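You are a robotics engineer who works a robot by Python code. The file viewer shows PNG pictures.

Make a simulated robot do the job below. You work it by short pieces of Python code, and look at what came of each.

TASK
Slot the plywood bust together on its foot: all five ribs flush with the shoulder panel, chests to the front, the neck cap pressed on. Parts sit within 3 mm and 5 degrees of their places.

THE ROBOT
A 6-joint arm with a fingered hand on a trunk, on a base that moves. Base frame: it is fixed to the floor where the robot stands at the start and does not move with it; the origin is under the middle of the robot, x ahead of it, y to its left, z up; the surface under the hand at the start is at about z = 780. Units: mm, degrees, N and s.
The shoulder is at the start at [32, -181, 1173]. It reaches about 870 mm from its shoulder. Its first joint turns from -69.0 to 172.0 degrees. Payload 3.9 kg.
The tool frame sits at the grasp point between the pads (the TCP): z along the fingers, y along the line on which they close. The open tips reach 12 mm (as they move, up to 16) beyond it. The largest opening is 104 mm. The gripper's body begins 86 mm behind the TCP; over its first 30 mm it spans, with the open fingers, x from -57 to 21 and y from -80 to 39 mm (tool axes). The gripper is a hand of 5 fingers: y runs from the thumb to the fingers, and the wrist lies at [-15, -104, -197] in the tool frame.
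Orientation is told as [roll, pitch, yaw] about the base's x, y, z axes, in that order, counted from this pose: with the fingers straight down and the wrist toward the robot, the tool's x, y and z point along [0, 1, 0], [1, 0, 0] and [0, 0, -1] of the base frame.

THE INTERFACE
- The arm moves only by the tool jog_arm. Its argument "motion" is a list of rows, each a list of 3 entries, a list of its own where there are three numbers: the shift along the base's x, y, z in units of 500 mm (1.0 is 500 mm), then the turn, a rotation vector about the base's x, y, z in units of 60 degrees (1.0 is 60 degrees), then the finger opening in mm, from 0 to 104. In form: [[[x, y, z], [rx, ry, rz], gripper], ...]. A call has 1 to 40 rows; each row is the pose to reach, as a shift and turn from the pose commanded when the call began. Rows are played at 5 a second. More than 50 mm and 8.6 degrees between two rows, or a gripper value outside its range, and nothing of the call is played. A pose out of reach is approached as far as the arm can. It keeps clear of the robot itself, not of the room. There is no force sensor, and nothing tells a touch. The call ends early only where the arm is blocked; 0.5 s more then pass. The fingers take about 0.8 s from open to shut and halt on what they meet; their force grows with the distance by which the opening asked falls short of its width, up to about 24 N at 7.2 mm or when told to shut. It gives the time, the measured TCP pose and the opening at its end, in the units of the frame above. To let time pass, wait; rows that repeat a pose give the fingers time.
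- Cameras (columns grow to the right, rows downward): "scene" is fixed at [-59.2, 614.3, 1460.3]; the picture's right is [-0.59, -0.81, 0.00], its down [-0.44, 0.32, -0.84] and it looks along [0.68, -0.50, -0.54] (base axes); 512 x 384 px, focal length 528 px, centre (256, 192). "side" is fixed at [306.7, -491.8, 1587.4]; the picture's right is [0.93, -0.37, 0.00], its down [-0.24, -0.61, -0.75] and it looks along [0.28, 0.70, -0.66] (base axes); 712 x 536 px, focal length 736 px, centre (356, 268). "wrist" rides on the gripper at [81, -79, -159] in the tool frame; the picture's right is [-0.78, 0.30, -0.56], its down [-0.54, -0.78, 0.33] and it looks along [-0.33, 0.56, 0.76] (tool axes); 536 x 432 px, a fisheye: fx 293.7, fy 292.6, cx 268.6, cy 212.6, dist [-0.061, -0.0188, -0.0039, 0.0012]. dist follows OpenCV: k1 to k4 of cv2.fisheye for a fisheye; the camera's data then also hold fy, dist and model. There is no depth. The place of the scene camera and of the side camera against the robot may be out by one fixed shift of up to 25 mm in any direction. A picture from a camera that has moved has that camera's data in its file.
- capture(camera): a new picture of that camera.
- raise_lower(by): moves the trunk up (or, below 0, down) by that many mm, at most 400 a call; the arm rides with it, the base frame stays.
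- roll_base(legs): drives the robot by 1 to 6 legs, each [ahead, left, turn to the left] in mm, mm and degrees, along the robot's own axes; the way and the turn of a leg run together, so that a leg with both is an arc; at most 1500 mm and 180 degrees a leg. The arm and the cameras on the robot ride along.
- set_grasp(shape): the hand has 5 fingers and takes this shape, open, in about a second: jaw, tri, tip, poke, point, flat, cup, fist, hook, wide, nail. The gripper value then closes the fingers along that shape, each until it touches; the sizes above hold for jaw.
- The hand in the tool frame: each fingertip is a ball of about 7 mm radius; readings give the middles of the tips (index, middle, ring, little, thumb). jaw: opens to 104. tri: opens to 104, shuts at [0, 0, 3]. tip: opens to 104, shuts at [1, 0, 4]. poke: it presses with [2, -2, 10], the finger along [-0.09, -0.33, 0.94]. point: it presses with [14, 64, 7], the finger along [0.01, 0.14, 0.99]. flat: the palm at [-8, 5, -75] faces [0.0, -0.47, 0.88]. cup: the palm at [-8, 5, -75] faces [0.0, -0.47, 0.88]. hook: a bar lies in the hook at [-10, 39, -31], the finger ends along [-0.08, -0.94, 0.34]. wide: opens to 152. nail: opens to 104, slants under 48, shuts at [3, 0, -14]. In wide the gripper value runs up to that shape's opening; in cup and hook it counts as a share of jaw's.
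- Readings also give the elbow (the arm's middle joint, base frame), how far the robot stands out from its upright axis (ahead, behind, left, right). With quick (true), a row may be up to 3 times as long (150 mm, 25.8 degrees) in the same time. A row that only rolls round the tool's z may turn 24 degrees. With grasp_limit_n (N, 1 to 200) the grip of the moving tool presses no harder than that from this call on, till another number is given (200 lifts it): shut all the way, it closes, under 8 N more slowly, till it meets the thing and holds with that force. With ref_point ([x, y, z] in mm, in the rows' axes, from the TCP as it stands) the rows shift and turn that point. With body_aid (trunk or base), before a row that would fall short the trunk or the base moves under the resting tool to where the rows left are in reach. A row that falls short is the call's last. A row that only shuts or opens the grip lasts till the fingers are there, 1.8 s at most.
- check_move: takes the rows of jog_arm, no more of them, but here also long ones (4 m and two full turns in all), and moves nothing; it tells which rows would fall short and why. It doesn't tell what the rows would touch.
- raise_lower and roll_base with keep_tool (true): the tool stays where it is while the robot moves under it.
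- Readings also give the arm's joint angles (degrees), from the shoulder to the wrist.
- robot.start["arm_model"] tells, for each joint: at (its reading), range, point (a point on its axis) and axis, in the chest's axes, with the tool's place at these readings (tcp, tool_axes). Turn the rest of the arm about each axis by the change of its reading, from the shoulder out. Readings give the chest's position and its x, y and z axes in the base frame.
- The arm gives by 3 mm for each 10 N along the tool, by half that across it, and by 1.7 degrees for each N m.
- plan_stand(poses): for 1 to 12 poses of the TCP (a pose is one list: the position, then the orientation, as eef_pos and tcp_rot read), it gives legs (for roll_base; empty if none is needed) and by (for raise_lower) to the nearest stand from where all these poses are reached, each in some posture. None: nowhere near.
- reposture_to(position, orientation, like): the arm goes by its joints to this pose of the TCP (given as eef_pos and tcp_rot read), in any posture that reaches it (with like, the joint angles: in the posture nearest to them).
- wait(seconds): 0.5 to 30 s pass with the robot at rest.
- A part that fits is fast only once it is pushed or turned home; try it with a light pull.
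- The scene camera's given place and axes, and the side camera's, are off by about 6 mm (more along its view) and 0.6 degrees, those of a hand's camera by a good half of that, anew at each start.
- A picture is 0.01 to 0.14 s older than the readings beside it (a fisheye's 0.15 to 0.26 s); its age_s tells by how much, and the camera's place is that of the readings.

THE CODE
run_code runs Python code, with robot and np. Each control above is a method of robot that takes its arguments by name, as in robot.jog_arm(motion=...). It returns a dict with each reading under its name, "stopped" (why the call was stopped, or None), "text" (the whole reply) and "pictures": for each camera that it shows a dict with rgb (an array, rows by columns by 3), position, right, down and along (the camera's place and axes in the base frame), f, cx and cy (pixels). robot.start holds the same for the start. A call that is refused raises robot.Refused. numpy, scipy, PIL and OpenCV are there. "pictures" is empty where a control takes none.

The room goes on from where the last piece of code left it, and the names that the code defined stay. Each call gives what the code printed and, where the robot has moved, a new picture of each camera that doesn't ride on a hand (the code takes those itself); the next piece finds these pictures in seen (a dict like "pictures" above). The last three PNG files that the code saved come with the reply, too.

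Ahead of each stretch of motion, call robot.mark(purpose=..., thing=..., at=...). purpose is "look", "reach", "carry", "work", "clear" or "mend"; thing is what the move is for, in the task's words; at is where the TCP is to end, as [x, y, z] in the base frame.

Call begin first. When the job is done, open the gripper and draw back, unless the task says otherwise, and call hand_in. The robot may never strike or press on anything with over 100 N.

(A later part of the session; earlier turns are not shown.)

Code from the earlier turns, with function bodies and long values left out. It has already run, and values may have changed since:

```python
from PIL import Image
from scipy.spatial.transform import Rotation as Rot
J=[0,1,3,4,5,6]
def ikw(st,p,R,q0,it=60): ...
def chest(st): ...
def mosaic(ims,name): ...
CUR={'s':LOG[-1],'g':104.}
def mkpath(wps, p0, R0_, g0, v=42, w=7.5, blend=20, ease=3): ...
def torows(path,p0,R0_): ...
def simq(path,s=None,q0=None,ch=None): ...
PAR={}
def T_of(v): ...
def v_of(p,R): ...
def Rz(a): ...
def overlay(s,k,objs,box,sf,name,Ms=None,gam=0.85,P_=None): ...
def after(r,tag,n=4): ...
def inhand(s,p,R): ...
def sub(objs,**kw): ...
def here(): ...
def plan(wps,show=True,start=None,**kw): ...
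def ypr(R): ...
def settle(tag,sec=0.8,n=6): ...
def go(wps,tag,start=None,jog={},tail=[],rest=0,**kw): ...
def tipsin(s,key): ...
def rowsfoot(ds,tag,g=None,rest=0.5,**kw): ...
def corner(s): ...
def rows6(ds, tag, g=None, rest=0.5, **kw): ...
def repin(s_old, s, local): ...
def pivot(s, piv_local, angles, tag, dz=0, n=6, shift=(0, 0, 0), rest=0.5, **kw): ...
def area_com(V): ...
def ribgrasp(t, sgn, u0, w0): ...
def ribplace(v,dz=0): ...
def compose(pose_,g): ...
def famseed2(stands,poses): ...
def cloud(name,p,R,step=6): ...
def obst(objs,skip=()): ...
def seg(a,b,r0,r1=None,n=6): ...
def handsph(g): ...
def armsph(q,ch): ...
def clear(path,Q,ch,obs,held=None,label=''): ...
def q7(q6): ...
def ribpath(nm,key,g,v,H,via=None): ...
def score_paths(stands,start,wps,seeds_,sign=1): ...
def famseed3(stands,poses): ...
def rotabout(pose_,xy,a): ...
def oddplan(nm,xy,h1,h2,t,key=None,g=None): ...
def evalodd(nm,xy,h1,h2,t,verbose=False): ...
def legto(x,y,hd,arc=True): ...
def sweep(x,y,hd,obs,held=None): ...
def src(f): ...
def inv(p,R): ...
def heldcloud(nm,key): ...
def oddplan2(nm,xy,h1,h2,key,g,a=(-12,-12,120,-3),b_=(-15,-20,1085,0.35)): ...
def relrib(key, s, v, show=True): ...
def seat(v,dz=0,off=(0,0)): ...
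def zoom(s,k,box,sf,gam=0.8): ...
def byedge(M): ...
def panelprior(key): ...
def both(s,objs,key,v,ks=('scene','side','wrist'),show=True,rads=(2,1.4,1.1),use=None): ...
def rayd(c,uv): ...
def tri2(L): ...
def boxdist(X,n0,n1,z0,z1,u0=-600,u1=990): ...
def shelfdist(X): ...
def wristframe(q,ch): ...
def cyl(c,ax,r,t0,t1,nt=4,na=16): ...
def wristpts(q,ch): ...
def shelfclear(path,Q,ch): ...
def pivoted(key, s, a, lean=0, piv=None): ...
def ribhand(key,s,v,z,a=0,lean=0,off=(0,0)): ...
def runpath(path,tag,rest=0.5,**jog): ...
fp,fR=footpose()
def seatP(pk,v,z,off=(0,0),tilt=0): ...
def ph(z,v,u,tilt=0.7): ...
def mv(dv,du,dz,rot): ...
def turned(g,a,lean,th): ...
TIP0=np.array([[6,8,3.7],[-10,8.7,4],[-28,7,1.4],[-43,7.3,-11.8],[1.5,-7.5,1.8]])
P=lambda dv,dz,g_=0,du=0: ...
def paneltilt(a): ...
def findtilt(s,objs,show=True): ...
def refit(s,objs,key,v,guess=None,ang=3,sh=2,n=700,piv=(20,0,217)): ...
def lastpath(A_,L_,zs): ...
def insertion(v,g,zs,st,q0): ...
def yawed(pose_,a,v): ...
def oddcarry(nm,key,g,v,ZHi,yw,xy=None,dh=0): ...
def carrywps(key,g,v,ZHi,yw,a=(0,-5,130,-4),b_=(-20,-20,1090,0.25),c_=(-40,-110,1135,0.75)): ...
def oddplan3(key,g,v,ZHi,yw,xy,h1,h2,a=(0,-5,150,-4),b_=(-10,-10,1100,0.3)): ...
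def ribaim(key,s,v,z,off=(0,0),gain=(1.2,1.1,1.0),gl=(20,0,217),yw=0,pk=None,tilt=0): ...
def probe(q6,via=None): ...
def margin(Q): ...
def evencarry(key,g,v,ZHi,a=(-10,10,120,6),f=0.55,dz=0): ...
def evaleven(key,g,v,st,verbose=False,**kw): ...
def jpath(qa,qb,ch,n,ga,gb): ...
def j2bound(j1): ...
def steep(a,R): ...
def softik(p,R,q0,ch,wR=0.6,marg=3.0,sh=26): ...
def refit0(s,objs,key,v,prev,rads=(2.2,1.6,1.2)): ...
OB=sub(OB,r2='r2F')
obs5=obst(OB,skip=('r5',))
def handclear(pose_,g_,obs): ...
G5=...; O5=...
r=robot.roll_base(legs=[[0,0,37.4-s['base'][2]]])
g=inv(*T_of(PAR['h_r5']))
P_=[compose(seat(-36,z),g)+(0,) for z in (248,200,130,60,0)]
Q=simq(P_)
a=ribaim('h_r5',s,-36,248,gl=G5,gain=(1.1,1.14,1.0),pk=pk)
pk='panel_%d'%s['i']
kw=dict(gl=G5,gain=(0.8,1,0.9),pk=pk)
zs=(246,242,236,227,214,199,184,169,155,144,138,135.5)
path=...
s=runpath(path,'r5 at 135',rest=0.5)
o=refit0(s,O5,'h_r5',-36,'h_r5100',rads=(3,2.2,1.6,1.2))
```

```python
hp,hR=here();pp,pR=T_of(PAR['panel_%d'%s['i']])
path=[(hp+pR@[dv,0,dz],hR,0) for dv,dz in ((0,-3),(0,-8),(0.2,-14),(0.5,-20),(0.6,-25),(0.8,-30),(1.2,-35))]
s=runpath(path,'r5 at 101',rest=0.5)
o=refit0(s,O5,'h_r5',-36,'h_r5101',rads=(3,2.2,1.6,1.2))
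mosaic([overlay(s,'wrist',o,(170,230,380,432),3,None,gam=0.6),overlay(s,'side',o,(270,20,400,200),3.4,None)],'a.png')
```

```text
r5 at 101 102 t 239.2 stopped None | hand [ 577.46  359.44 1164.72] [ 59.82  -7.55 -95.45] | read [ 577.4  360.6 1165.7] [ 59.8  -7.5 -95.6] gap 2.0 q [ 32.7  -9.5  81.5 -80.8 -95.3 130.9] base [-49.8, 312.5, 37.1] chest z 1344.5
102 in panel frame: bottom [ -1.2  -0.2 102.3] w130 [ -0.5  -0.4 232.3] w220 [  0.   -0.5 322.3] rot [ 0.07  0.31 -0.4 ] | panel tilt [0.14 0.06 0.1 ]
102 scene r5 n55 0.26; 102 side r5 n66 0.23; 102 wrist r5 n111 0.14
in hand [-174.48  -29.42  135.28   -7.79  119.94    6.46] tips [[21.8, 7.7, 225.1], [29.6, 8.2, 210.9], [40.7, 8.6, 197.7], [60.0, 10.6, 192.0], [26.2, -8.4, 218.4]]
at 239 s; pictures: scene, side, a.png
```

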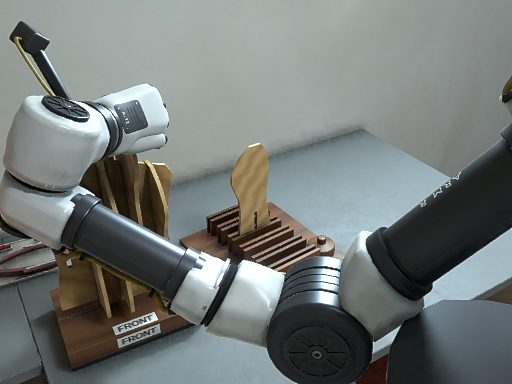

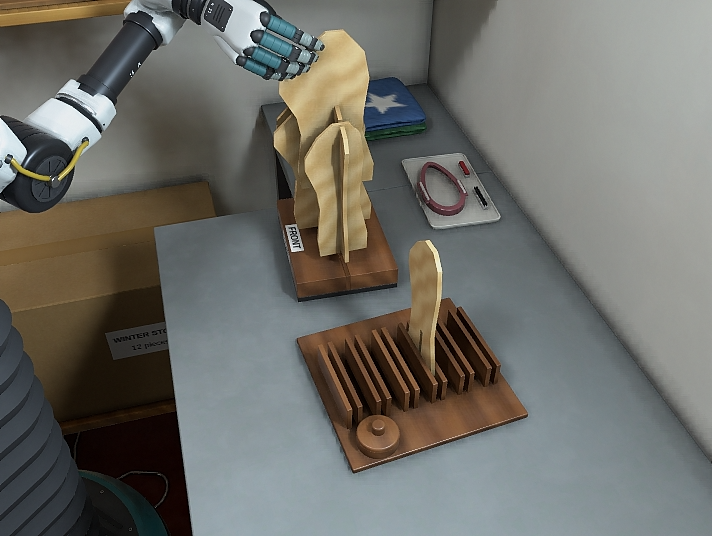

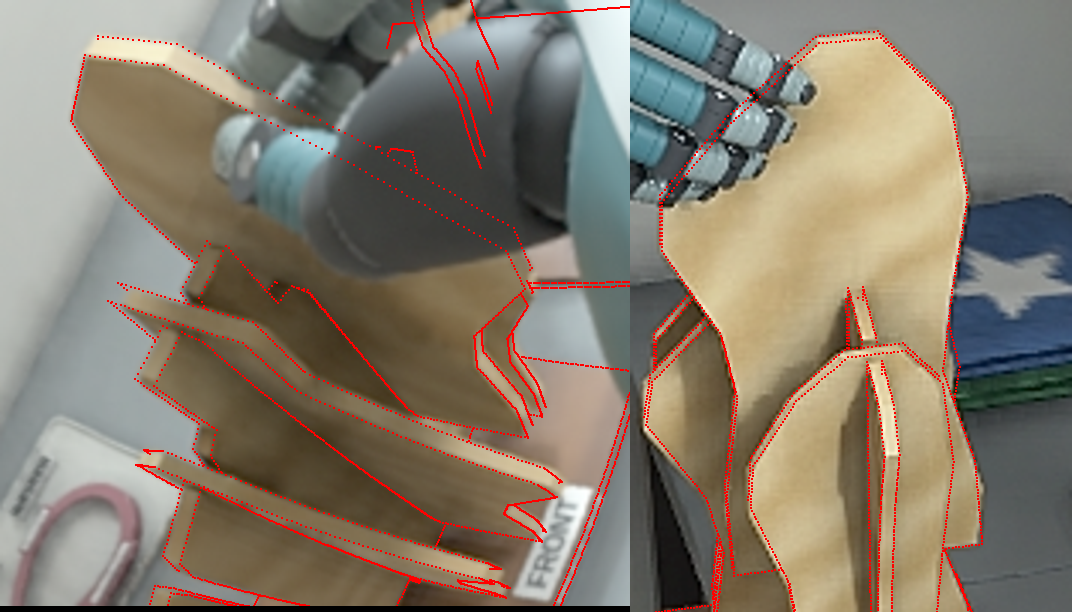

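```python
pk='panel_%d'%s['i']
path=[ribaim('h_r5',s,-36,z,gl=G5,gain=(0.7,1,1),pk=pk) for z in (98,90,78,64,50,36,24,14,6,1,-1.5)]
Q=simq(path);print(margin(Q),shelfclear(path,Q,s['ch']).min(0));clear(path,Q,s['ch'],obs5)
s=runpath(path,'r5 home',rest=0.5)
o=refit0(s,O5,'h_r5',-36,'h_r5102',rads=(2.5,2,1.6,1.2))
mosaic([overlay(s,'wrist',o,(150,170,380,432),2.6,None,gam=0.6),overlay(s,'side',o,(260,50,400,280),3,None)],'a.png')
```

```text
5.171533420854377 [ 40.78 204.76]
 {'hand-r2': (4.6, 10), 'hand-r3': (7.2, 10), 'hand-panel': (13.1, 9), 'hand-r1': (34.9, 10)}
r5 home 103 t 242.3 stopped None | hand [ 578.26  359.22 1061.9 ] [ 60.21  -7.8  -95.01] | read [ 577.8  361.4 1061.3] [ 60.2  -7.7 -95.2] gap 3.1 q [ 25.6  -8.4  72.1 -79.4 -90.6 146.8] base [-49.8, 312.5, 37.1] chest z 1345.4
103 in panel frame: bottom [-0.1  0.4 -0.4] w130 [  0.2   0.3 129.6] w220 [  0.5   0.2 219.6] rot [0.05 0.16 0.56] | panel tilt [ 0.2  -0.02  0.13]
103 scene r5 n47 0.22; 103 side r5 n51 0.30; 103 wrist r5 n56 0.33
in hand [-174.56  -28.91  133.85   -7.17  119.66    6.76] tips [[21.2, 7.0, 225.7], [29.7, 8.2, 210.5], [42.1, 8.0, 197.4], [60.0, 9.7, 190.9], [26.1, -9.0, 217.5]]
at 242 s; pictures: scene, side, a.png
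```

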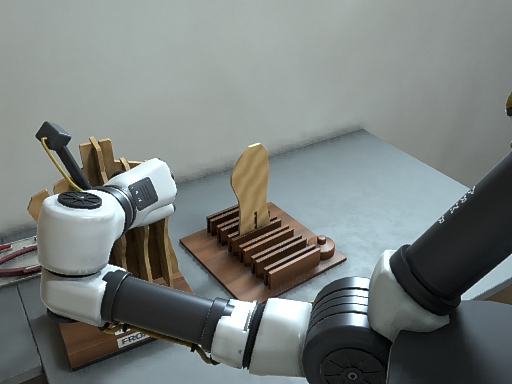

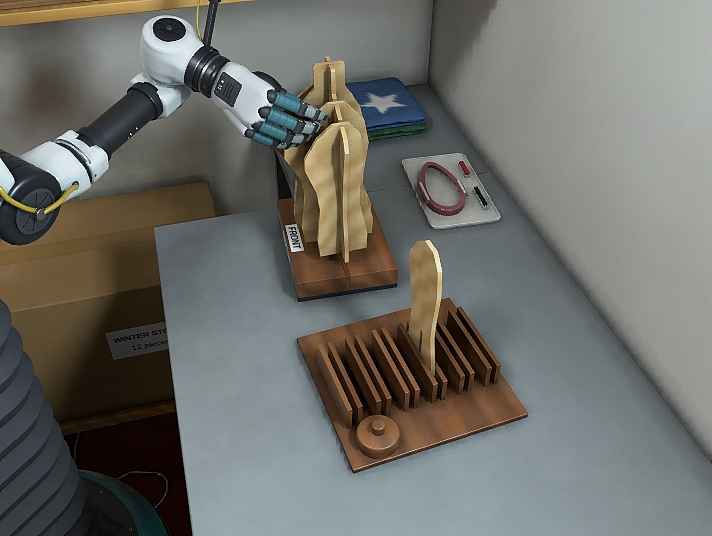

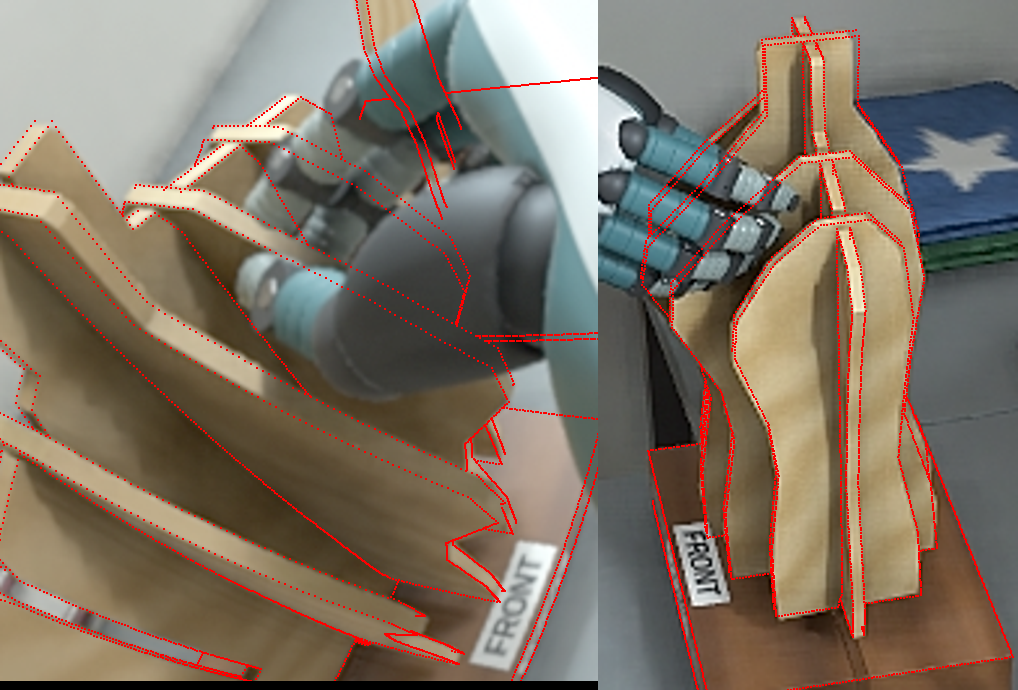

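```python
PAR['r5F']=v_of(*seat(-36,0));OB=sub(OB,r5='r5F');obsA=obst(OB);obs4=obst(OB,skip=('r4',))
for t in (52,60):
    for u0,w0 in ((27,202),(31,200),(33,196)):
        g=ribgrasp(t,-1,u0,w0);th=(g[0]+g[1]@TIP0[4])*[1,0,1]
        print(t,u0,w0,(g[0]+TIP0@g[1].T)[[0,1,2,4]][:,[0,2]].round().tolist())
        for ln in (0,-8,-14): gg=turned(g,0,ln,th);print('     lean',ln,'seat',handclear(compose(seat(72,0),gg),0,obs4),'open',handclear(compose(seat(72,0,(-2,0)),gg),13,obs4))
s=CUR['s'];b=s['base']
for t in (55,62):
    g=ribgrasp(t,-1,30,200)
    for st in (tuple(b),(b[0],b[1],30),(b[0],b[1],44)):
        ch=chest(st+(170,));gp,gR=compose(T_of(PAR['r48']),g);q,ok=ikw(ch,gp,gR,q7([15,20,80,-42,-80,7]),100)
        Q=simq([compose(seat(72,z),g)+(0,) for z in (295,240,160,80,0)],q0=q7([30,45,125,40,-86,-44]),ch=ch);print(t,st,ok,q[J].round(),Q.round().astype(int).tolist(),round(margin(Q),1))
```

```text
52 27 202 [[29.0, 195.0], [19.0, 207.0], [10.0, 223.0], [26.0, 200.0]]
     lean 0 seat {'panel': 1.5, 'r1': -0.9, 'r3': 19.9} open {'panel': 2.2, 'r1': -1.3, 'r3': 20.0}
     lean -8 seat {'panel': 1.4, 'r1': 3.2} open {'panel': 1.9, 'r1': 3.0}
     lean -14 seat {'panel': 1.3, 'r1': 6.4} open {'panel': 1.8, 'r1': 6.1}
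52 31 200 [[33.0, 193.0], [23.0, 205.0], [14.0, 221.0], [30.0, 198.0]]
     lean 0 seat {'panel': 5.3, 'r1': -0.1, 'r3': 21.0} open {'panel': 5.8, 'r1': -0.5, 'r3': 21.1}
     lean -8 seat {'panel': 5.3, 'r1': 4.0} open {'panel': 5.7, 'r1': 3.8}
     lean -14 seat {'panel': 5.5, 'r1': 7.2} open {'panel': 5.7, 'r1': 6.4}
52 33 196 [[35.0, 189.0], [25.0, 201.0], [16.0, 217.0], [32.0, 194.0]]
     lean 0 seat {'panel': 7.4, 'r1': -1.8, 'r3': 20.2} open {'panel': 8.0, 'r1': -2.2, 'r3': 20.3}
     lean -8 seat {'panel': 7.5, 'r1': 2.5} open {'panel': 7.8, 'r1': 2.2}
     lean -14 seat {'panel': 7.3, 'r1': 5.7} open {'panel': 7.9, 'r1': 5.6}
60 27 202 [[28.0, 195.0], [20.0, 208.0], [13.0, 225.0], [25.0, 200.0]]
     lean 0 seat {'panel': 5.0, 'r1': -1.7, 'r3': 19.6} open {'panel': 5.9, 'r1': -2.0, 'r3': 19.7}
     lean -8 seat {'panel': 4.9, 'r1': 2.3} open {'panel': 5.5, 'r1': 2.1}
     lean -14 seat {'panel': 4.7, 'r1': 5.4} open {'panel': 5.3, 'r1': 5.4}
60 31 200 [[32.0, 193.0], [24.0, 206.0], [17.0, 223.0], [29.0, 198.0]]
     lean 0 seat {'panel': 8.6, 'r1': -0.8, 'r3': 20.7} open {'panel': 9.2, 'r1': -1.2, 'r3': 20.8}
     lean -8 seat {'panel': 8.5, 'r1': 3.2} open {'panel': 9.0, 'r1': 3.0}
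     lean -14 seat {'panel': 8.5, 'r1': 6.2} open {'panel': 8.9, 'r1': 5.8}
60 33 196 [[34.0, 189.0], [26.0, 202.0], [19.0, 219.0], [31.0, 194.0]]
     lean 0 seat {'panel': 10.5, 'r1': -2.0, 'r3': 19.6} open {'panel': 10.9, 'r1': -2.4, 'r3': 19.8}
     lean -8 seat {'panel': 10.7, 'r1': 1.7} open {'panel': 11.0, 'r1': 1.5}
     lean -14 seat {'panel': 10.6, 'r1': 4.6} open {'panel': 11.0, 'r1': 4.6}
55 (-49.8, 312.5, 37.1) True [ 18.  23.  76. -37. -77.   8.] [[56, 2, 107, 6, -101, -69, 1], [47, 2, 109, 6, -95, -69, 1], [36, 2, 110, 6, -85, -70, 1], [26, 2, 108, 6, -73, -71, 1], [19, 2, 102, 6, -60, -72, 1]] 14.0
55 (-49.8, 312.5, 30) True [ 25.  14.  69. -45. -72.   5.] [[58, -8, 100, 2, -98, -74, 1], [50, -9, 103, 1, -92, -75, 1], [39, -9, 104, 2, -83, -77, 1], [30, -8, 102, 3, -72, -79, 1], [23, -8, 96, 4, -59, -81, 1]] 4.1
55 (-49.8, 312.5, 44) True [  8.  33.  83. -28. -83.  15.] [[53, 14, 113, 12, -103, -62, 1], [43, 15, 116, 12, -97, -61, 1], [31, 15, 116, 11, -85, -60, 1], [20, 14, 113, 9, -72, -60, 1], [13, 12, 107, 7, -59, -61, 1]] 11.6
62 (-49.8, 312.5, 37.1) True [ 19.  21.  72. -45. -76.   8.] [[52, 0, 109, 1, -96, -75, 1], [44, 0, 112, 1, -90, -75, 1], [32, 0, 112, 1, -78, -75, 1], [23, 0, 109, 1, -66, -76, 1], [16, 0, 102, 2, -52, -76, 1]] 13.2
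62 (-49.8, 312.5, 30) True [ 26.  12.  65. -53. -70.   6.] [[55, -10, 103, -2, -92, -80, 1], [47, -11, 106, -2, -87, -81, 1], [36, -11, 106, -2, -76, -83, 1], [27, -10, 103, 0, -65, -84, 1], [21, -9, 97, 2, -52, -85, 1]] -0.2
62 (-49.8, 312.5, 44) True [ 10.  30.  78. -36. -82.  12.] [[49, 12, 115, 7, -99, -67, 1], [40, 13, 118, 7, -91, -66, 1], [27, 13, 118, 5, -79, -65, 1], [18, 12, 114, 3, -66, -65, 1], [11, 10, 106, 1, -51, -65, 1]] 10.8
at 242 s; pictures: none, as the robot has not moved
```

```python
s=CUR['s'];hp,hR=here();g4=ribgrasp(55,-1,30,200.5);gp,gR=compose(T_of(PAR['r48']),g4)
pre=gp-gR@np.array([0,0,1.])*42;pre[0]=gp[0]-1
p1,R1,q1=softik(hp+fR@[-0.5,-19,22],Rz(2)@steep(4,hR),s['q'],s['ch'],marg=2.6,sh=35)
p2,R2,qa=softik(hp+fR@[25,-36,46],Rz(14)@steep(16,hR),q1,s['ch'],marg=4.5,sh=45)
print(q1[J].round(),qa[J].round(),(fR.T@(p1-hp)).round(),np.degrees(fR.T@Rot.from_matrix(R1@hR.T).as_rotvec()).round(),np.degrees(fR.T@Rot.from_matrix(R2@hR.T).as_rotvec()).round())
w3=(pre+[-10,18,22],gR,20);qb,ok2=ikw(s['ch'],*w3[:2],q7([18,23,76,-37,-77,8]));print(qb[J].round())
wA=[(p1,R1,16),(p2,R2,20)];wB=jpath(qa,qb,s['ch'],6,20,20)+[w3,(pre,gR,19),(gp+[-0.3,0,0],gR,18)]
pa=mkpath(wA,hp,hR,13,v=5,w=1,blend=8,ease=1);Q=simq(pa);clear(pa,Q,s['ch'],obsA);print(margin(Q),shelfclear(pa,Q,s['ch']).min(0))
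pb=mkpath(wB,p2,R2,20,v=12,w=2.5,blend=10,ease=1);Qb=simq(pb,q0=qa);clear(pb,Qb,s['ch'],obsA);print(margin(Qb));print(np.array([p for p,_,_ in pb[::4]]).round().astype(int).T)
print(robot.check_move(motion=torows(pa[::3]+pb[::3],hp,hR))['text'][:200])
```

```text
[ 29. -10.  75. -76. -98. 137.] [  26.   -7.   98.  -59. -102.  105.] [ -0. -18.  22.] [-8. -0. -3.] [-23.   1.  14.]
[ 23.  17.  80. -43. -84.   2.]
 {'hand-r5': (0.2, 1), 'hand-r2': (6.0, 0), 'hand-r3': (6.3, 0), 'hand-panel': (14.9, 0), 'hand-r1': (36.4, 0)}
3.2011195375703787 [ 45.99 234.31]
 {'hand-r2': (-2.3, 51), 'hand-panel': (3.2, 19), 'hand-r4': (3.5, 53), 'hand-r5': (9.7, 48), 'arm-r2': (16.7, 52), 'arm-r5': (20.0, 50), 'hand-r3': (22.7, 41), 'arm-r3': (39.9, 49), 'arm-panel': (41.5, 53), 'hand-r1': (45.1, 38)}
7.354347746931779
[[ 542  550  557  564  570  577  583  589  596  603  610  618  628  634]
 [ 338  332  325  315  305  292  279  264  249  232  214  196  173  138]
 [1105 1095 1086 1077 1068 1060 1053 1048 1042 1039 1036 1036 1026  996]]
every row is in reach
fingertips at the last pose, as now bent (base frame): [[642.0, 151.0, 993.0], [642.0, 141.0, 1007.0], [641.0, 134.0, 1023.0], [641.0, 135.0, 1042.0], [625.0, 146.0, 999.0]]
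at 242 s; pictures: scene, side
```

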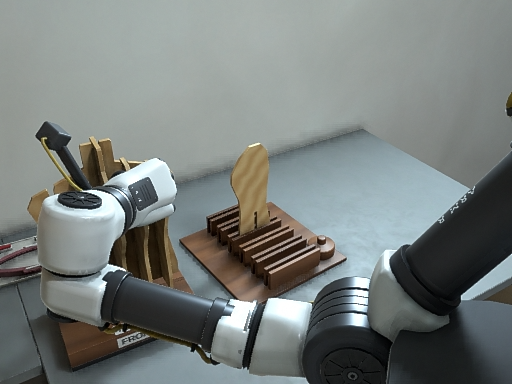

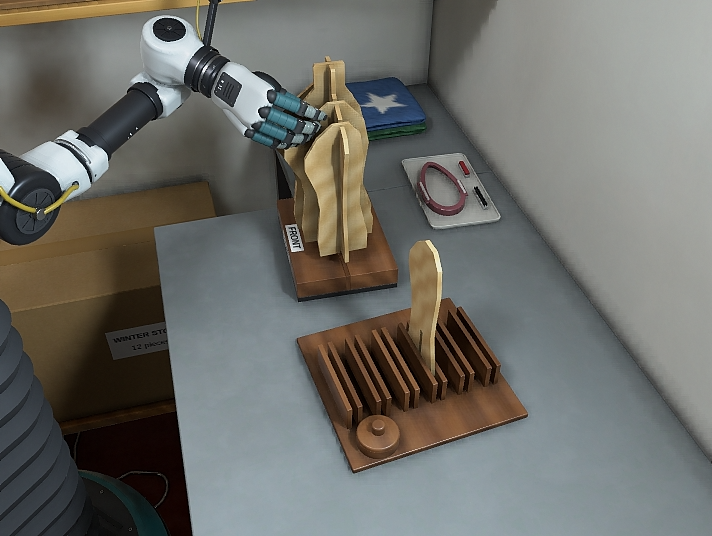

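```python
_hs=handsph
def handsph(g):
    H=_hs(g);return np.vstack([H[:-3],[[85,-86,-168,24],[55,-84,-165,12],[70,-100,-185,14]]])
for t in (25,30,35,40,45,50):
    g=ribgrasp(t,-1,30,200.5);gp_,gR_=compose(T_of(PAR['r48']),g);q,ok=ikw(s['ch'],gp_,gR_,q7([18,23,76,-37,-77,8]),100)
    pre_=gp_+(np.array([0,0.55,0.83]))*40
    P_=[(gp_,gR_,18),(pre_,gR_,18),(gp_+[0,0,60],gR_,0)];Q=simq(P_,q0=q);print(t,ok,q[J].round(),end=' ');clear(P_,Q,s['ch'],obs4)
    Q=simq([compose(seat(72,z),g)+(0,) for z in (295,240,160,80,0)],q0=q7([50,2,107,6,-100,-69]));print('     place',Q[[0,1,-1]].round().astype(int).tolist(),(g[0]+TIP0@g[1].T)[:,[0,2]].round().tolist())
```

```text
25 True [  9.  39.  93.  -0. -78.  24.]  {'hand-panel': (63.3, 0), 'hand-r2': (63.8, 0)}
     place [[69, 11, 89, 29, -113, -46, 1], [60, 12, 93, 30, -110, -47, 1], [32, 12, 93, 28, -82, -55, 1]] [[35.0, 195.0], [20.0, 201.0], [5.0, 211.0], [-3.0, 230.0], [30.0, 198.0]]
30 True [ 11.  35.  90.  -7. -79.  20.]  {'hand-r2': (51.2, 0), 'hand-panel': (54.9, 0)}
     place [[67, 10, 92, 25, -112, -50, 1], [58, 11, 97, 26, -108, -50, 1], [30, 10, 95, 24, -79, -58, 1]] [[34.0, 194.0], [21.0, 202.0], [6.0, 213.0], [-0.0, 232.0], [29.0, 198.0]]
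35 True [ 13.  32.  88. -13. -79.  16.]  {'hand-r2': (40.0, 0), 'hand-panel': (48.8, 0), 'hand-r5': (61.3, 1), 'arm-r2': (65.4, 0), 'arm-panel': (68.6, 0)}
     place [[65, 8, 95, 21, -111, -53, 1], [56, 9, 100, 21, -106, -54, 1], [28, 9, 97, 20, -76, -61, 1]] [[34.0, 194.0], [21.0, 203.0], [7.0, 216.0], [3.0, 235.0], [29.0, 198.0]]
40 True [ 15.  29.  85. -20. -79.  14.]  {'hand-r2': (30.3, 0), 'hand-panel': (45.6, 0), 'hand-r5': (49.4, 1), 'arm-r2': (51.5, 0), 'arm-panel': (58.5, 0)}
     place [[63, 7, 98, 17, -109, -57, 1], [54, 7, 102, 17, -104, -57, 1], [26, 7, 99, 16, -73, -63, 1]] [[33.0, 194.0], [21.0, 204.0], [9.0, 217.0], [6.0, 237.0], [29.0, 198.0]]
45 True [ 16.  27.  82. -26. -79.  11.]  {'hand-r2': (21.1, 0), 'hand-r5': (38.0, 1), 'arm-r2': (38.9, 0), 'hand-panel': (44.6, 0), 'arm-panel': (50.2, 0), 'arm-r5': (55.9, 0), 'hand-r3': (66.8, 1)}
     place [[61, 5, 101, 13, -107, -61, 1], [52, 6, 105, 13, -102, -61, 1], [23, 5, 100, 13, -69, -66, 1]] [[33.0, 194.0], [21.0, 205.0], [10.0, 219.0], [9.0, 239.0], [29.0, 198.0]]
50 True [ 17.  25.  79. -32. -78.  10.]  {'hand-r2': (12.8, 0), 'arm-r2': (27.5, 0), 'hand-r5': (28.4, 1), 'arm-r5': (42.3, 1), 'arm-panel': (44.2, 0), 'hand-panel': (45.2, 0), 'hand-r3': (59.0, 1), 'arm-r3': (63.2, 1)}
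     place [[58, 4, 104, 9, -104, -65, 1], [50, 4, 107, 9, -99, -65, 1], [21, 3, 101, 9, -64, -69, 1]] [[32.0, 193.0], [22.0, 205.0], [12.0, 221.0], [13.0, 241.0], [29.0, 198.0]]
at 242 s; pictures: none, as the robot has not moved
```

```python
g4=ribgrasp(46,-1,30.5,200.5);gp,gR=compose(T_of(PAR['r48']),g4)
pre=gp+np.array([-1,0.5*38,0.87*38]);w3=(pre+[-10,6,30],gR,20);qb,ok2=ikw(s['ch'],*w3[:2],q7([18,23,76,-37,-77,8]))
jp=jpath(qa,qb,s['ch'],7,20,20);n=len(jp)
for bul in ((-25,-15,25),(-35,-30,35)):
    wB=[(p2+(w3[0]-p2)*f+np.array(bul)*np.sin(np.pi*f),R_,g_) for f,(p_,R_,g_) in zip(np.linspace(0,1,n+2)[1:-1],jp)]+[w3,(pre,gR,19),(gp+[-0.3,0,0],gR,18)]
    pb=mkpath(wB,p2,R2,20,v=12,w=2.5,blend=10,ease=1);Qb=simq(pb,q0=qa);clear(pb,Qb,s['ch'],obsA);print(margin(Qb),len(pb),shelfclear(pb,Qb,s['ch']).min(0))
    print(robot.check_move(motion=torows(pa[::3]+pb[::3],hp,hR))['text'][:100])
```

```text
{'hand-r4': (3.6, 50), 'hand-r2': (19.3, 50), 'arm-r2': (36.5, 50), 'hand-r5': (38.7, 47), 'hand-panel': (45.0, 50), 'arm-panel': (49.0, 50), 'arm-r5': (52.2, 49), 'hand-r3': (60.3, 0)}
7.68569239171982 51 [112.18 250.92]
every row is in reach
fingertips at the last pose, as now bent (base frame): [[642.0, 145.0, 1000.0]
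 {'hand-r4': (3.6, 50), 'hand-r2': (19.3, 50), 'arm-r2': (36.5, 50), 'hand-r5': (38.7, 47), 'hand-panel': (45.0, 50), 'arm-panel': (49.0, 50), 'arm-r5': (52.2, 49), 'hand-r3': (61.4, 0)}
7.738511993528602 51 [113.45 251.05]
every row is in reach
fingertips at the last pose, as now bent (base frame): [[642.0, 145.0, 1000.0]
at 242 s; pictures: scene, side
```

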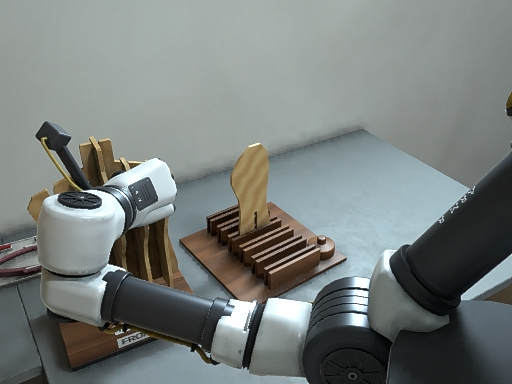

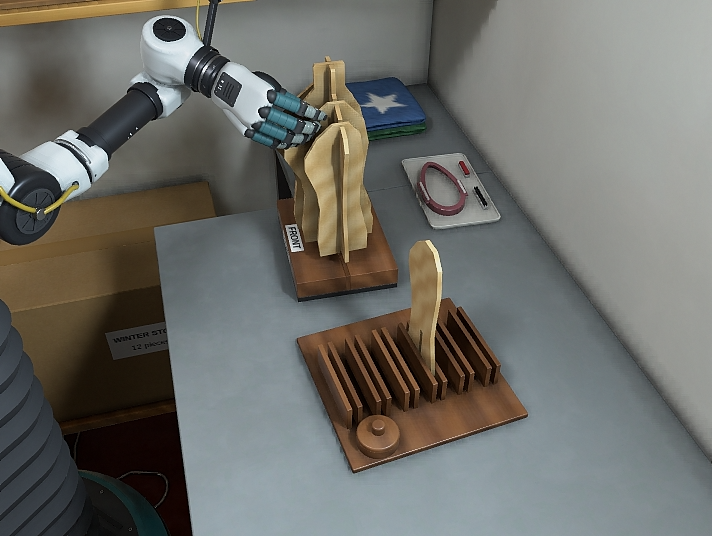

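```python
robot.mark(purpose='clear',thing='right inner rib',at=p2.round().tolist())
s=runpath([(hp,hR,15)]+mkpath([(p1,R1,18),(p2,R2,20)],hp,hR,15,v=28,w=6,blend=8,ease=2),'r5 released',rest=0)
hp,hR=here();qa=np.array(s['q']);jp=jpath(qa,qb,s['ch'],7,20,20);n=len(jp)
wB=[(hp+(w3[0]-hp)*f+np.array((-15,-12,18))*np.sin(np.pi*f),R_,g_) for f,(p_,R_,g_) in zip(np.linspace(0,1,n+2)[1:-1],jp)]+[w3,(pre,gR,19),(gp+[-0.3,0,0],gR,18)]
pb=mkpath(wB,hp,hR,20,v=12,w=2.5,blend=10,ease=1);clear(pb,simq(pb),s['ch'],obsA)
robot.mark(purpose='reach',thing='left outer rib',at=gp.round().tolist())
s=go(wB,'r4 at grasp',v=42,w=8.2,blend=10,ease=3)
print(tipsin(s,'r48').round(1),gp-here()[0])
overlay(s,'wrist',OB,(0,0,536,432),2,'a.png');
```

```text
r5 released 104 t 245.2 stopped None | hand [ 541.35  339.38 1106.65] [ 37.48  -2.17 -78.88] | read [ 539.5  341.8 1106.3] [ 37.5  -2.2 -79. ] gap 19.7 q [  25.9   -7.8   98.9  -60.5 -101.4  104.9] base [-49.8, 312.5, 37.1] chest z 1345.4
 {'hand-r4': (3.6, 50), 'hand-r2': (19.3, 50), 'arm-r2': (36.5, 50), 'hand-r5': (38.6, 47), 'hand-panel': (45.0, 50), 'arm-panel': (49.0, 50), 'arm-r5': (52.2, 49), 'hand-r3': (59.0, 0)}
rows 18 ik ok True margin [ 82.  17.  40. 105.  12.  69.] max step 8.0 end [ 16.  26.  82. -27. -79.  11.]
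r4 at grasp 105 t 249.7 stopped None | hand [633.67 128.28 988.44] [-46.44   0.5    7.27] | read [634.  129.4 989.7] [-46.4   0.3   7.2] gap 18.6 q [ 15.7  25.8  83.3 -28.  -79.8  10.7] base [-49.8, 312.5, 37.1] chest z 1344.8
[[ 33.3 -15.  193.5]
 [ 21.7 -17.  205.8]
 [ 13.4 -18.6 220.3]
 [ 11.1 -21.2 240.4]
 [ 25.4  18.  198.8]] [ 0.49  0.68 -0.35]
at 250 s; pictures: scene, side, a.png
```

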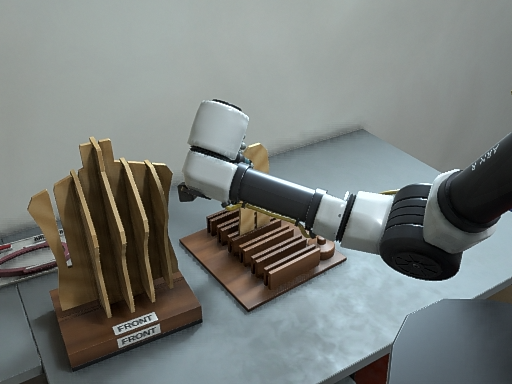

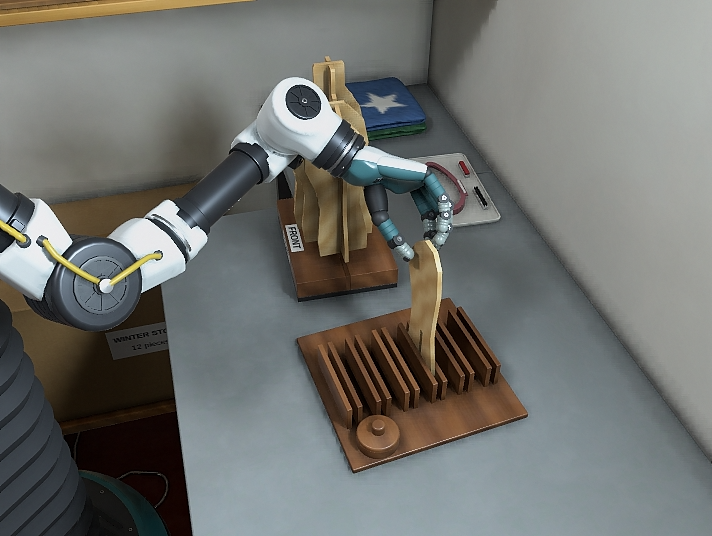

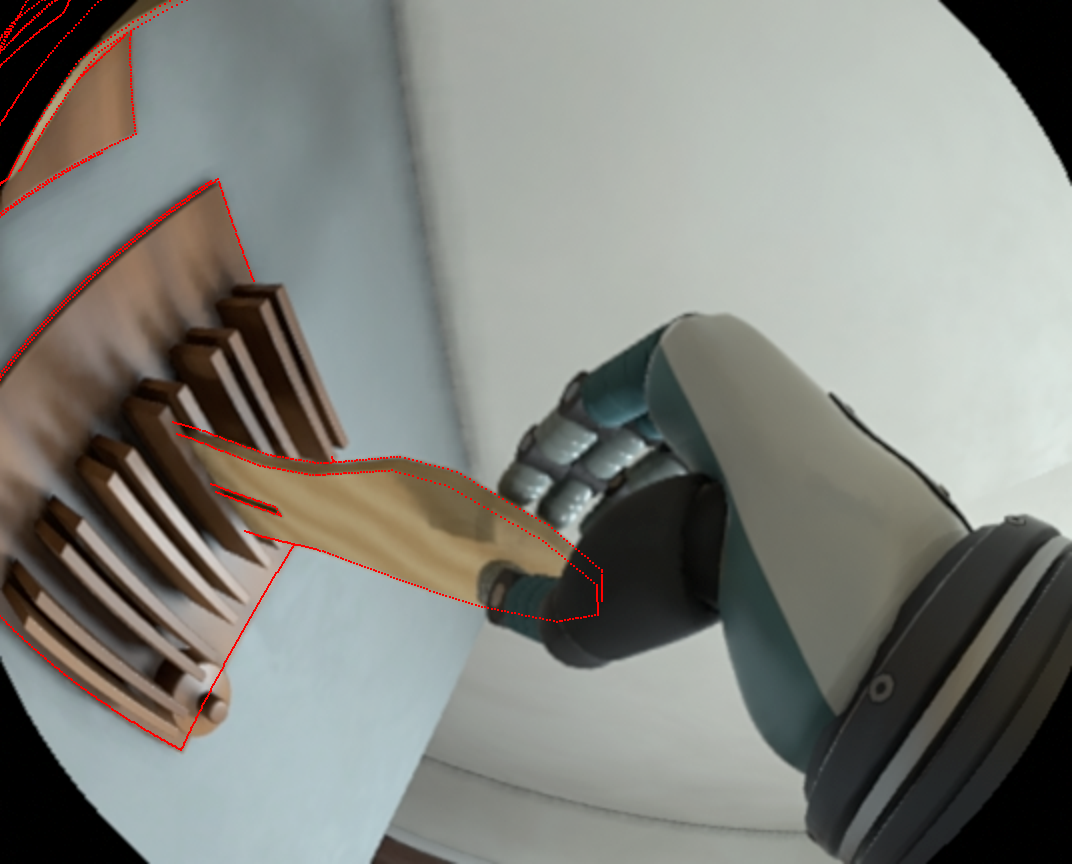

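```python
PAR['h_r4']=v_of(*inhand(s,*T_of(PAR['r48'])));g4=inv(*T_of(PAR['h_r4']));hp,hR=here()
p0,R0_=T_of(PAR['r48']);hi_=seat(72,262);yaw=(ypr(hi_[1]@R0_.T)[2]+90)%360-90;m1=p0+[0,0,55]
W=[(m1,R0_),(m1+[-8,8,130],Rz(8)@R0_),(np.array([612,185,1105.]),Rz(yaw*0.5)@R0_),(np.array([606,300,1143.]),Rz(yaw*0.85)@R0_),(seat(45,302)[0],hi_[1]),(seat(72,288)[0],hi_[1]),hi_]
wps=[compose(w,g4)+(0,) for w in W]
path=[(hp,hR,0)]+mkpath(wps,hp,hR,0,v=36,w=7,blend=22,ease=4);Q=simq(path);print(len(path),margin(Q),Q[:,4].min(),Q[-1].round())
pa=mkpath(wps,hp,hR,0,v=10,w=2.5,blend=22,ease=1);Qa=simq(pa);clear(pa[6:],Qa[6:],s['ch'],obs4,cloud('r4',*T_of(PAR['h_r4'])));print(shelfclear(pa,Qa,s['ch']).min(0))
print(robot.check_move(motion=torows(path+[compose(seat(72,z),g4)+(0,) for z in (160,80,0)],hp,hR))['text'][:100])
```

```text
23 1.807613009223644 -113.19238699077636 [  55.    4.  104.   11. -103.  -62.    1.]
 {'part-panel': (21.6, 45), 'part-r3': (21.7, 47), 'part-r1': (37.6, 57), 'hand-r2': (58.1, 0), 'part-r5': (62.3, 43), 'hand-panel': (67.0, 0)}
[148.53 115.59]
every row is in reach
fingertips at the last pose, as now bent (base frame): [[592.0, 483.0, 1035.0]
at 250 s; pictures: scene, side
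```

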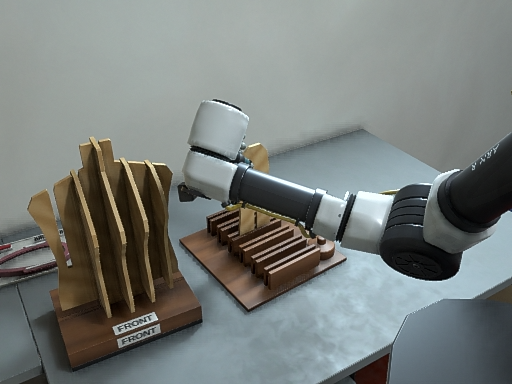

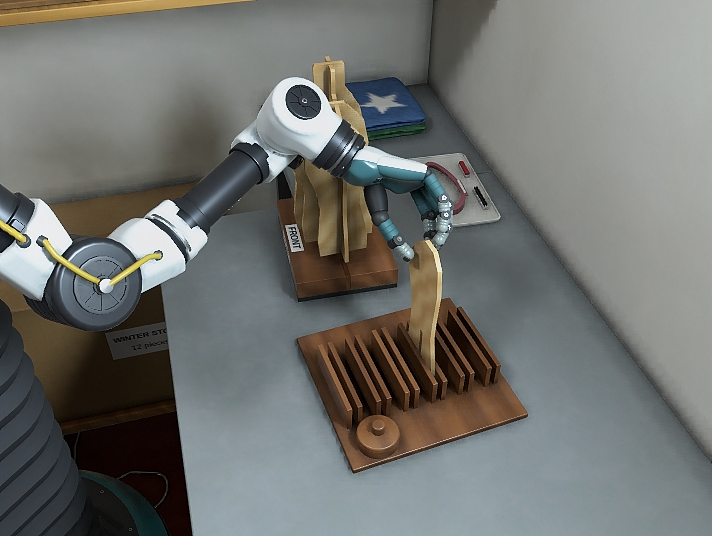

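```python
def pitch(pose_,a):
    p,R=pose_[:2];ax=R@g4[1].T@np.array([0,1.,0]);return (p,Rot.from_rotvec(ax*np.radians(a)).as_matrix()@R,0)
wps2=[w if i<2 else pitch(w,3) for i,w in enumerate(wps)]
path=[(hp,hR,0)]+mkpath(wps2,hp,hR,0,v=36,w=7,blend=22,ease=4);Q=simq(path);print(len(path),margin(Q),Q[:,4].min(),Q[-1].round())
pa=mkpath(wps2,hp,hR,0,v=10,w=2.5,blend=22,ease=1);Qa=simq(pa);clear(pa[6:],Qa[6:],s['ch'],obs4,cloud('r4',*T_of(PAR['h_r4'])))
if margin(Q)>3:
    robot.mark(purpose='carry',thing='left outer rib',at=compose(seat(72,0),g4)[0].round().tolist())
    s=runpath(path,'r4 over slot',rest=0.9)
    O4=sub(OB,r4='h_r4');G4=(27,0,198)
    o=refit(s,O4,'h_r4',72,None,ang=9,sh=2.5,n=3500,piv=G4)
    mosaic([overlay(s,'wrist',o,(0,0,400,350),2,None,gam=0.7),overlay(s,'side',o,(240,0,420,200),3.5,None)],'a.png')
    overlay(s,'scene',o,(0,0,250,260),3.2,'b.png');
```

```text
23 3.0034282315801164 -111.99657176841988 [  54.    3.  106.    9. -101.  -65.    1.]
 {'part-r3': (21.7, 47), 'part-panel': (22.5, 45), 'part-r1': (38.0, 57), 'hand-r2': (58.1, 0), 'part-r5': (62.6, 43), 'hand-panel': (67.0, 0)}
r4 over slot 106 t 257.2 stopped None | hand [ 592.29  466.33 1305.05] [-49.23   1.06  89.12] | read [ 592.4  466.4 1305.7] [-49.3   0.9  89.1] gap 2.3 q [  53.9    3.   106.5    8.6 -102.4  -64.8] base [-49.8, 312.5, 37.1] chest z 1344.9
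106 in panel frame: bottom [ -7.4   6.7 264. ] w130 [  0.9   2.8 393.7] w220 [  6.7   0.1 483.5] rot [ 1.6   3.73 -4.05] | panel tilt [ 0.23 -0.02  0.09]
in hand [ 126.22    7.83  157.84 -163.56  -18.83   71.44] tips [[31.5, -7.8, 193.0], [20.9, -8.9, 205.3], [11.0, -8.1, 220.8], [10.1, -10.0, 239.6], [25.5, 7.5, 199.3]]
at 257 s; pictures: scene, side, a.png, b.png
```

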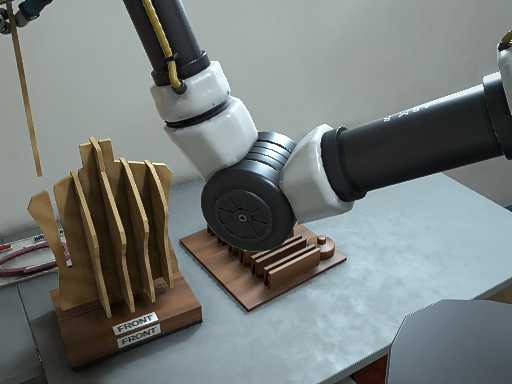

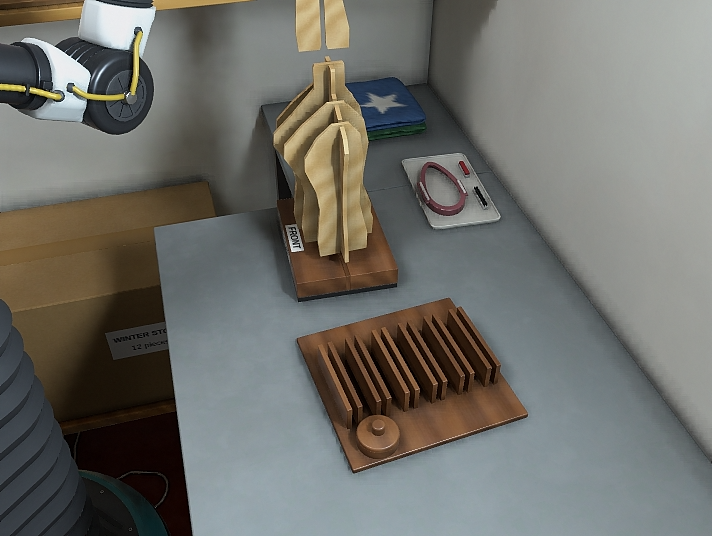

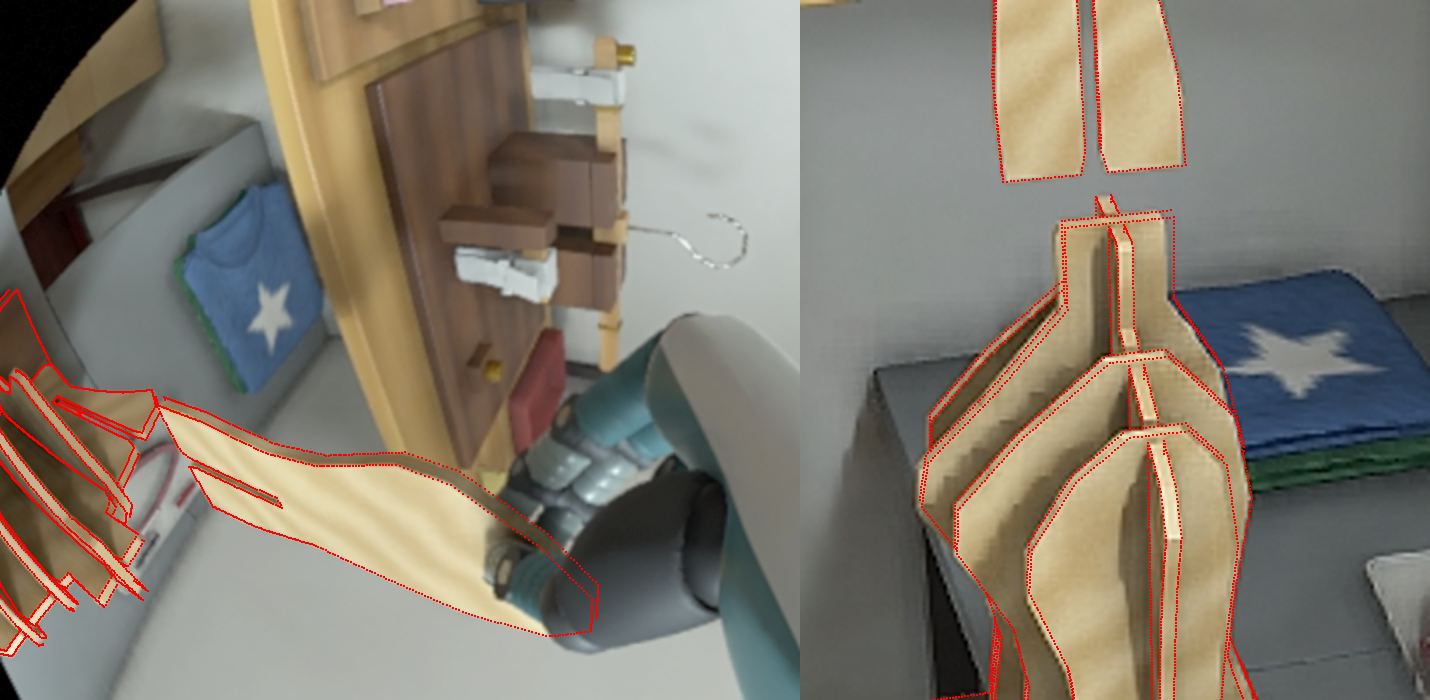

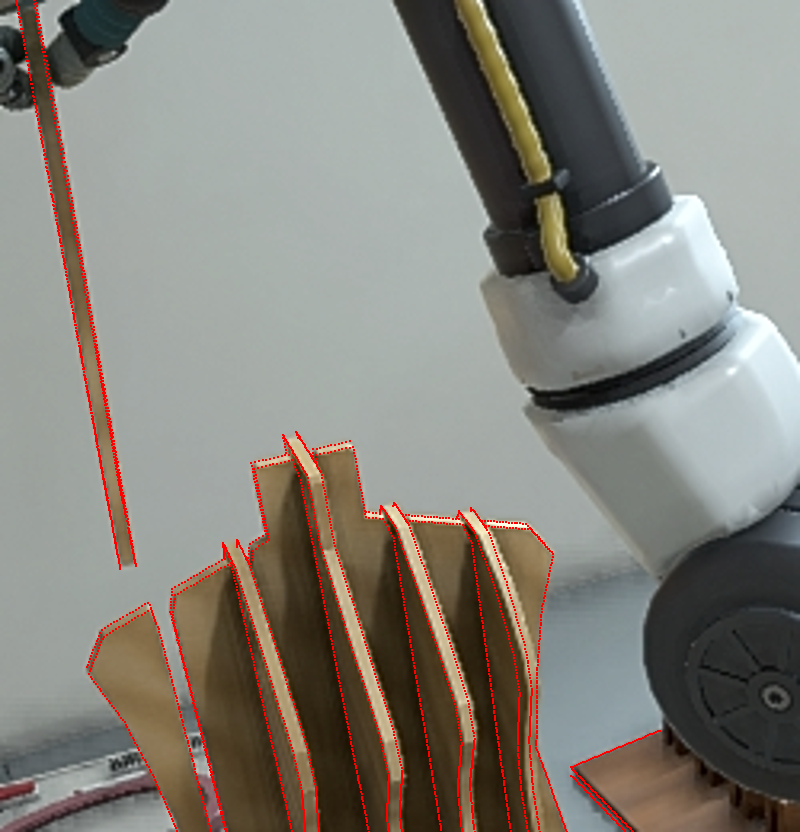

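```python
import inspect
s=CUR['s']
wp=ribaim('h_r4',s,72,235,gl=G4,gain=(1.15,1,0.85),pk='panel_%d'%s['i'])
path,rows=plan([wp],v=8,w=1.3,ease=2)
Q=simq(path);ch=chest() if len(inspect.signature(chest).parameters)==0 else None
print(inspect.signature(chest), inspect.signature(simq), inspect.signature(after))
print(wp[0].round(1),ypr(wp[1]) )
```

```text
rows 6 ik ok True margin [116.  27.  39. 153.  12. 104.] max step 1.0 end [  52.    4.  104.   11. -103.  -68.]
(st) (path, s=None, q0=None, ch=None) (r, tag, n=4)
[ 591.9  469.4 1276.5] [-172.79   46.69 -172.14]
at 257 s; pictures: none, as the robot has not moved
```

```python
ch=chest(s['st']) if 'st' in s else None
print(s.keys())
```

```text
dict_keys(['p', 'rpy', 'R', 'q', 'gap', 'tips', 'ch', 'base', 't', 'tag', 'scene', 'side', 'wrist', 'i', 'hand'])
at 257 s; pictures: none, as the robot has not moved
```

```python
ch=s['ch']
sc=shelfclear(path,Q,ch);print(sc.min(0))
assert sc.min()>10
robot.mark(purpose='carry',thing='left outer rib',at=[float(x) for x in wp[0].round()])
s=go([wp],'r4 235',v=8,w=1.3,ease=2,rest=1.0) or CUR['s']
o=refit(s,O4,'h_r4',72)
```

```text
[141.23 133.34]
rows 6 ik ok True margin [116.  27.  39. 153.  12. 104.] max step 1.0 end [  52.    4.  104.   11. -103.  -68.]
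r4 235 107 t 259.7 stopped None | hand [ 591.44  470.65 1276.08] [-46.94   4.57  92.65] | read [ 592.2  469.  1276.9] [-46.9   4.4  92.6] gap 2.3 q [  52.3    3.7  104.7   11.4 -103.1  -67.3] base [-49.8, 312.5, 37.1] chest z 1344.9
107 in panel frame: bottom [ -0.4   4.2 234.6] w130 [ -0.5   2.4 364.6] w220 [ -0.5   1.1 454.6] rot [ 0.82 -0.02 -0.18] | panel tilt [ 0.23 -0.01  0.16]
in hand [ 123.4     8.05  160.55 -164.39  -18.13   70.17] tips [[31.8, -7.6, 192.8], [21.2, -8.4, 205.5], [11.9, -7.8, 221.7], [9.8, -9.5, 239.6], [26.1, 7.9, 199.5]]
at 260 s; pictures: scene, side
```

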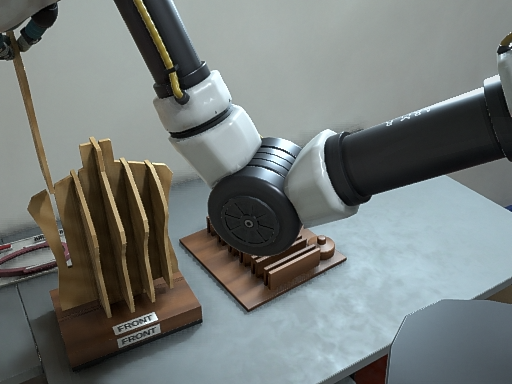

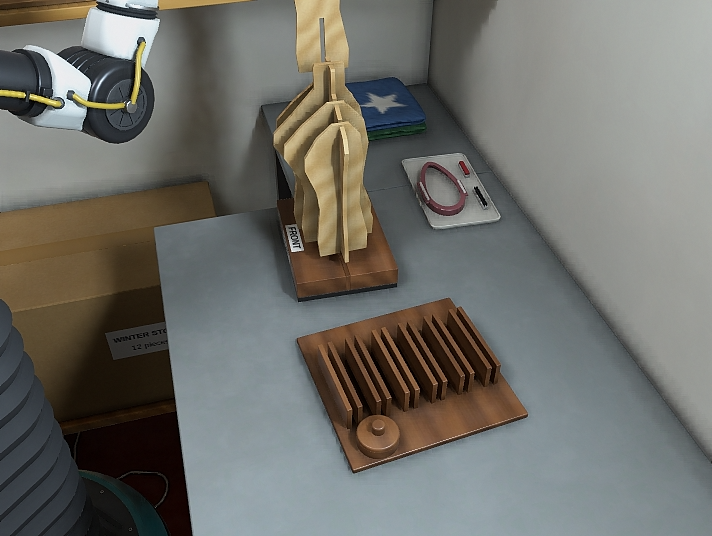

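```python
im1=overlay(s,'side',o,(270,0,390,130),6,None)
im2=overlay(s,'scene',o,(0,120,140,290),5,None)
im1.save('a.png');im2.save('b.png')
Image.fromarray(s['wrist']['rgb']).resize((1072,864)).save('c.png')
```

```text
at 260 s; pictures: a.png, b.png, c.png
```

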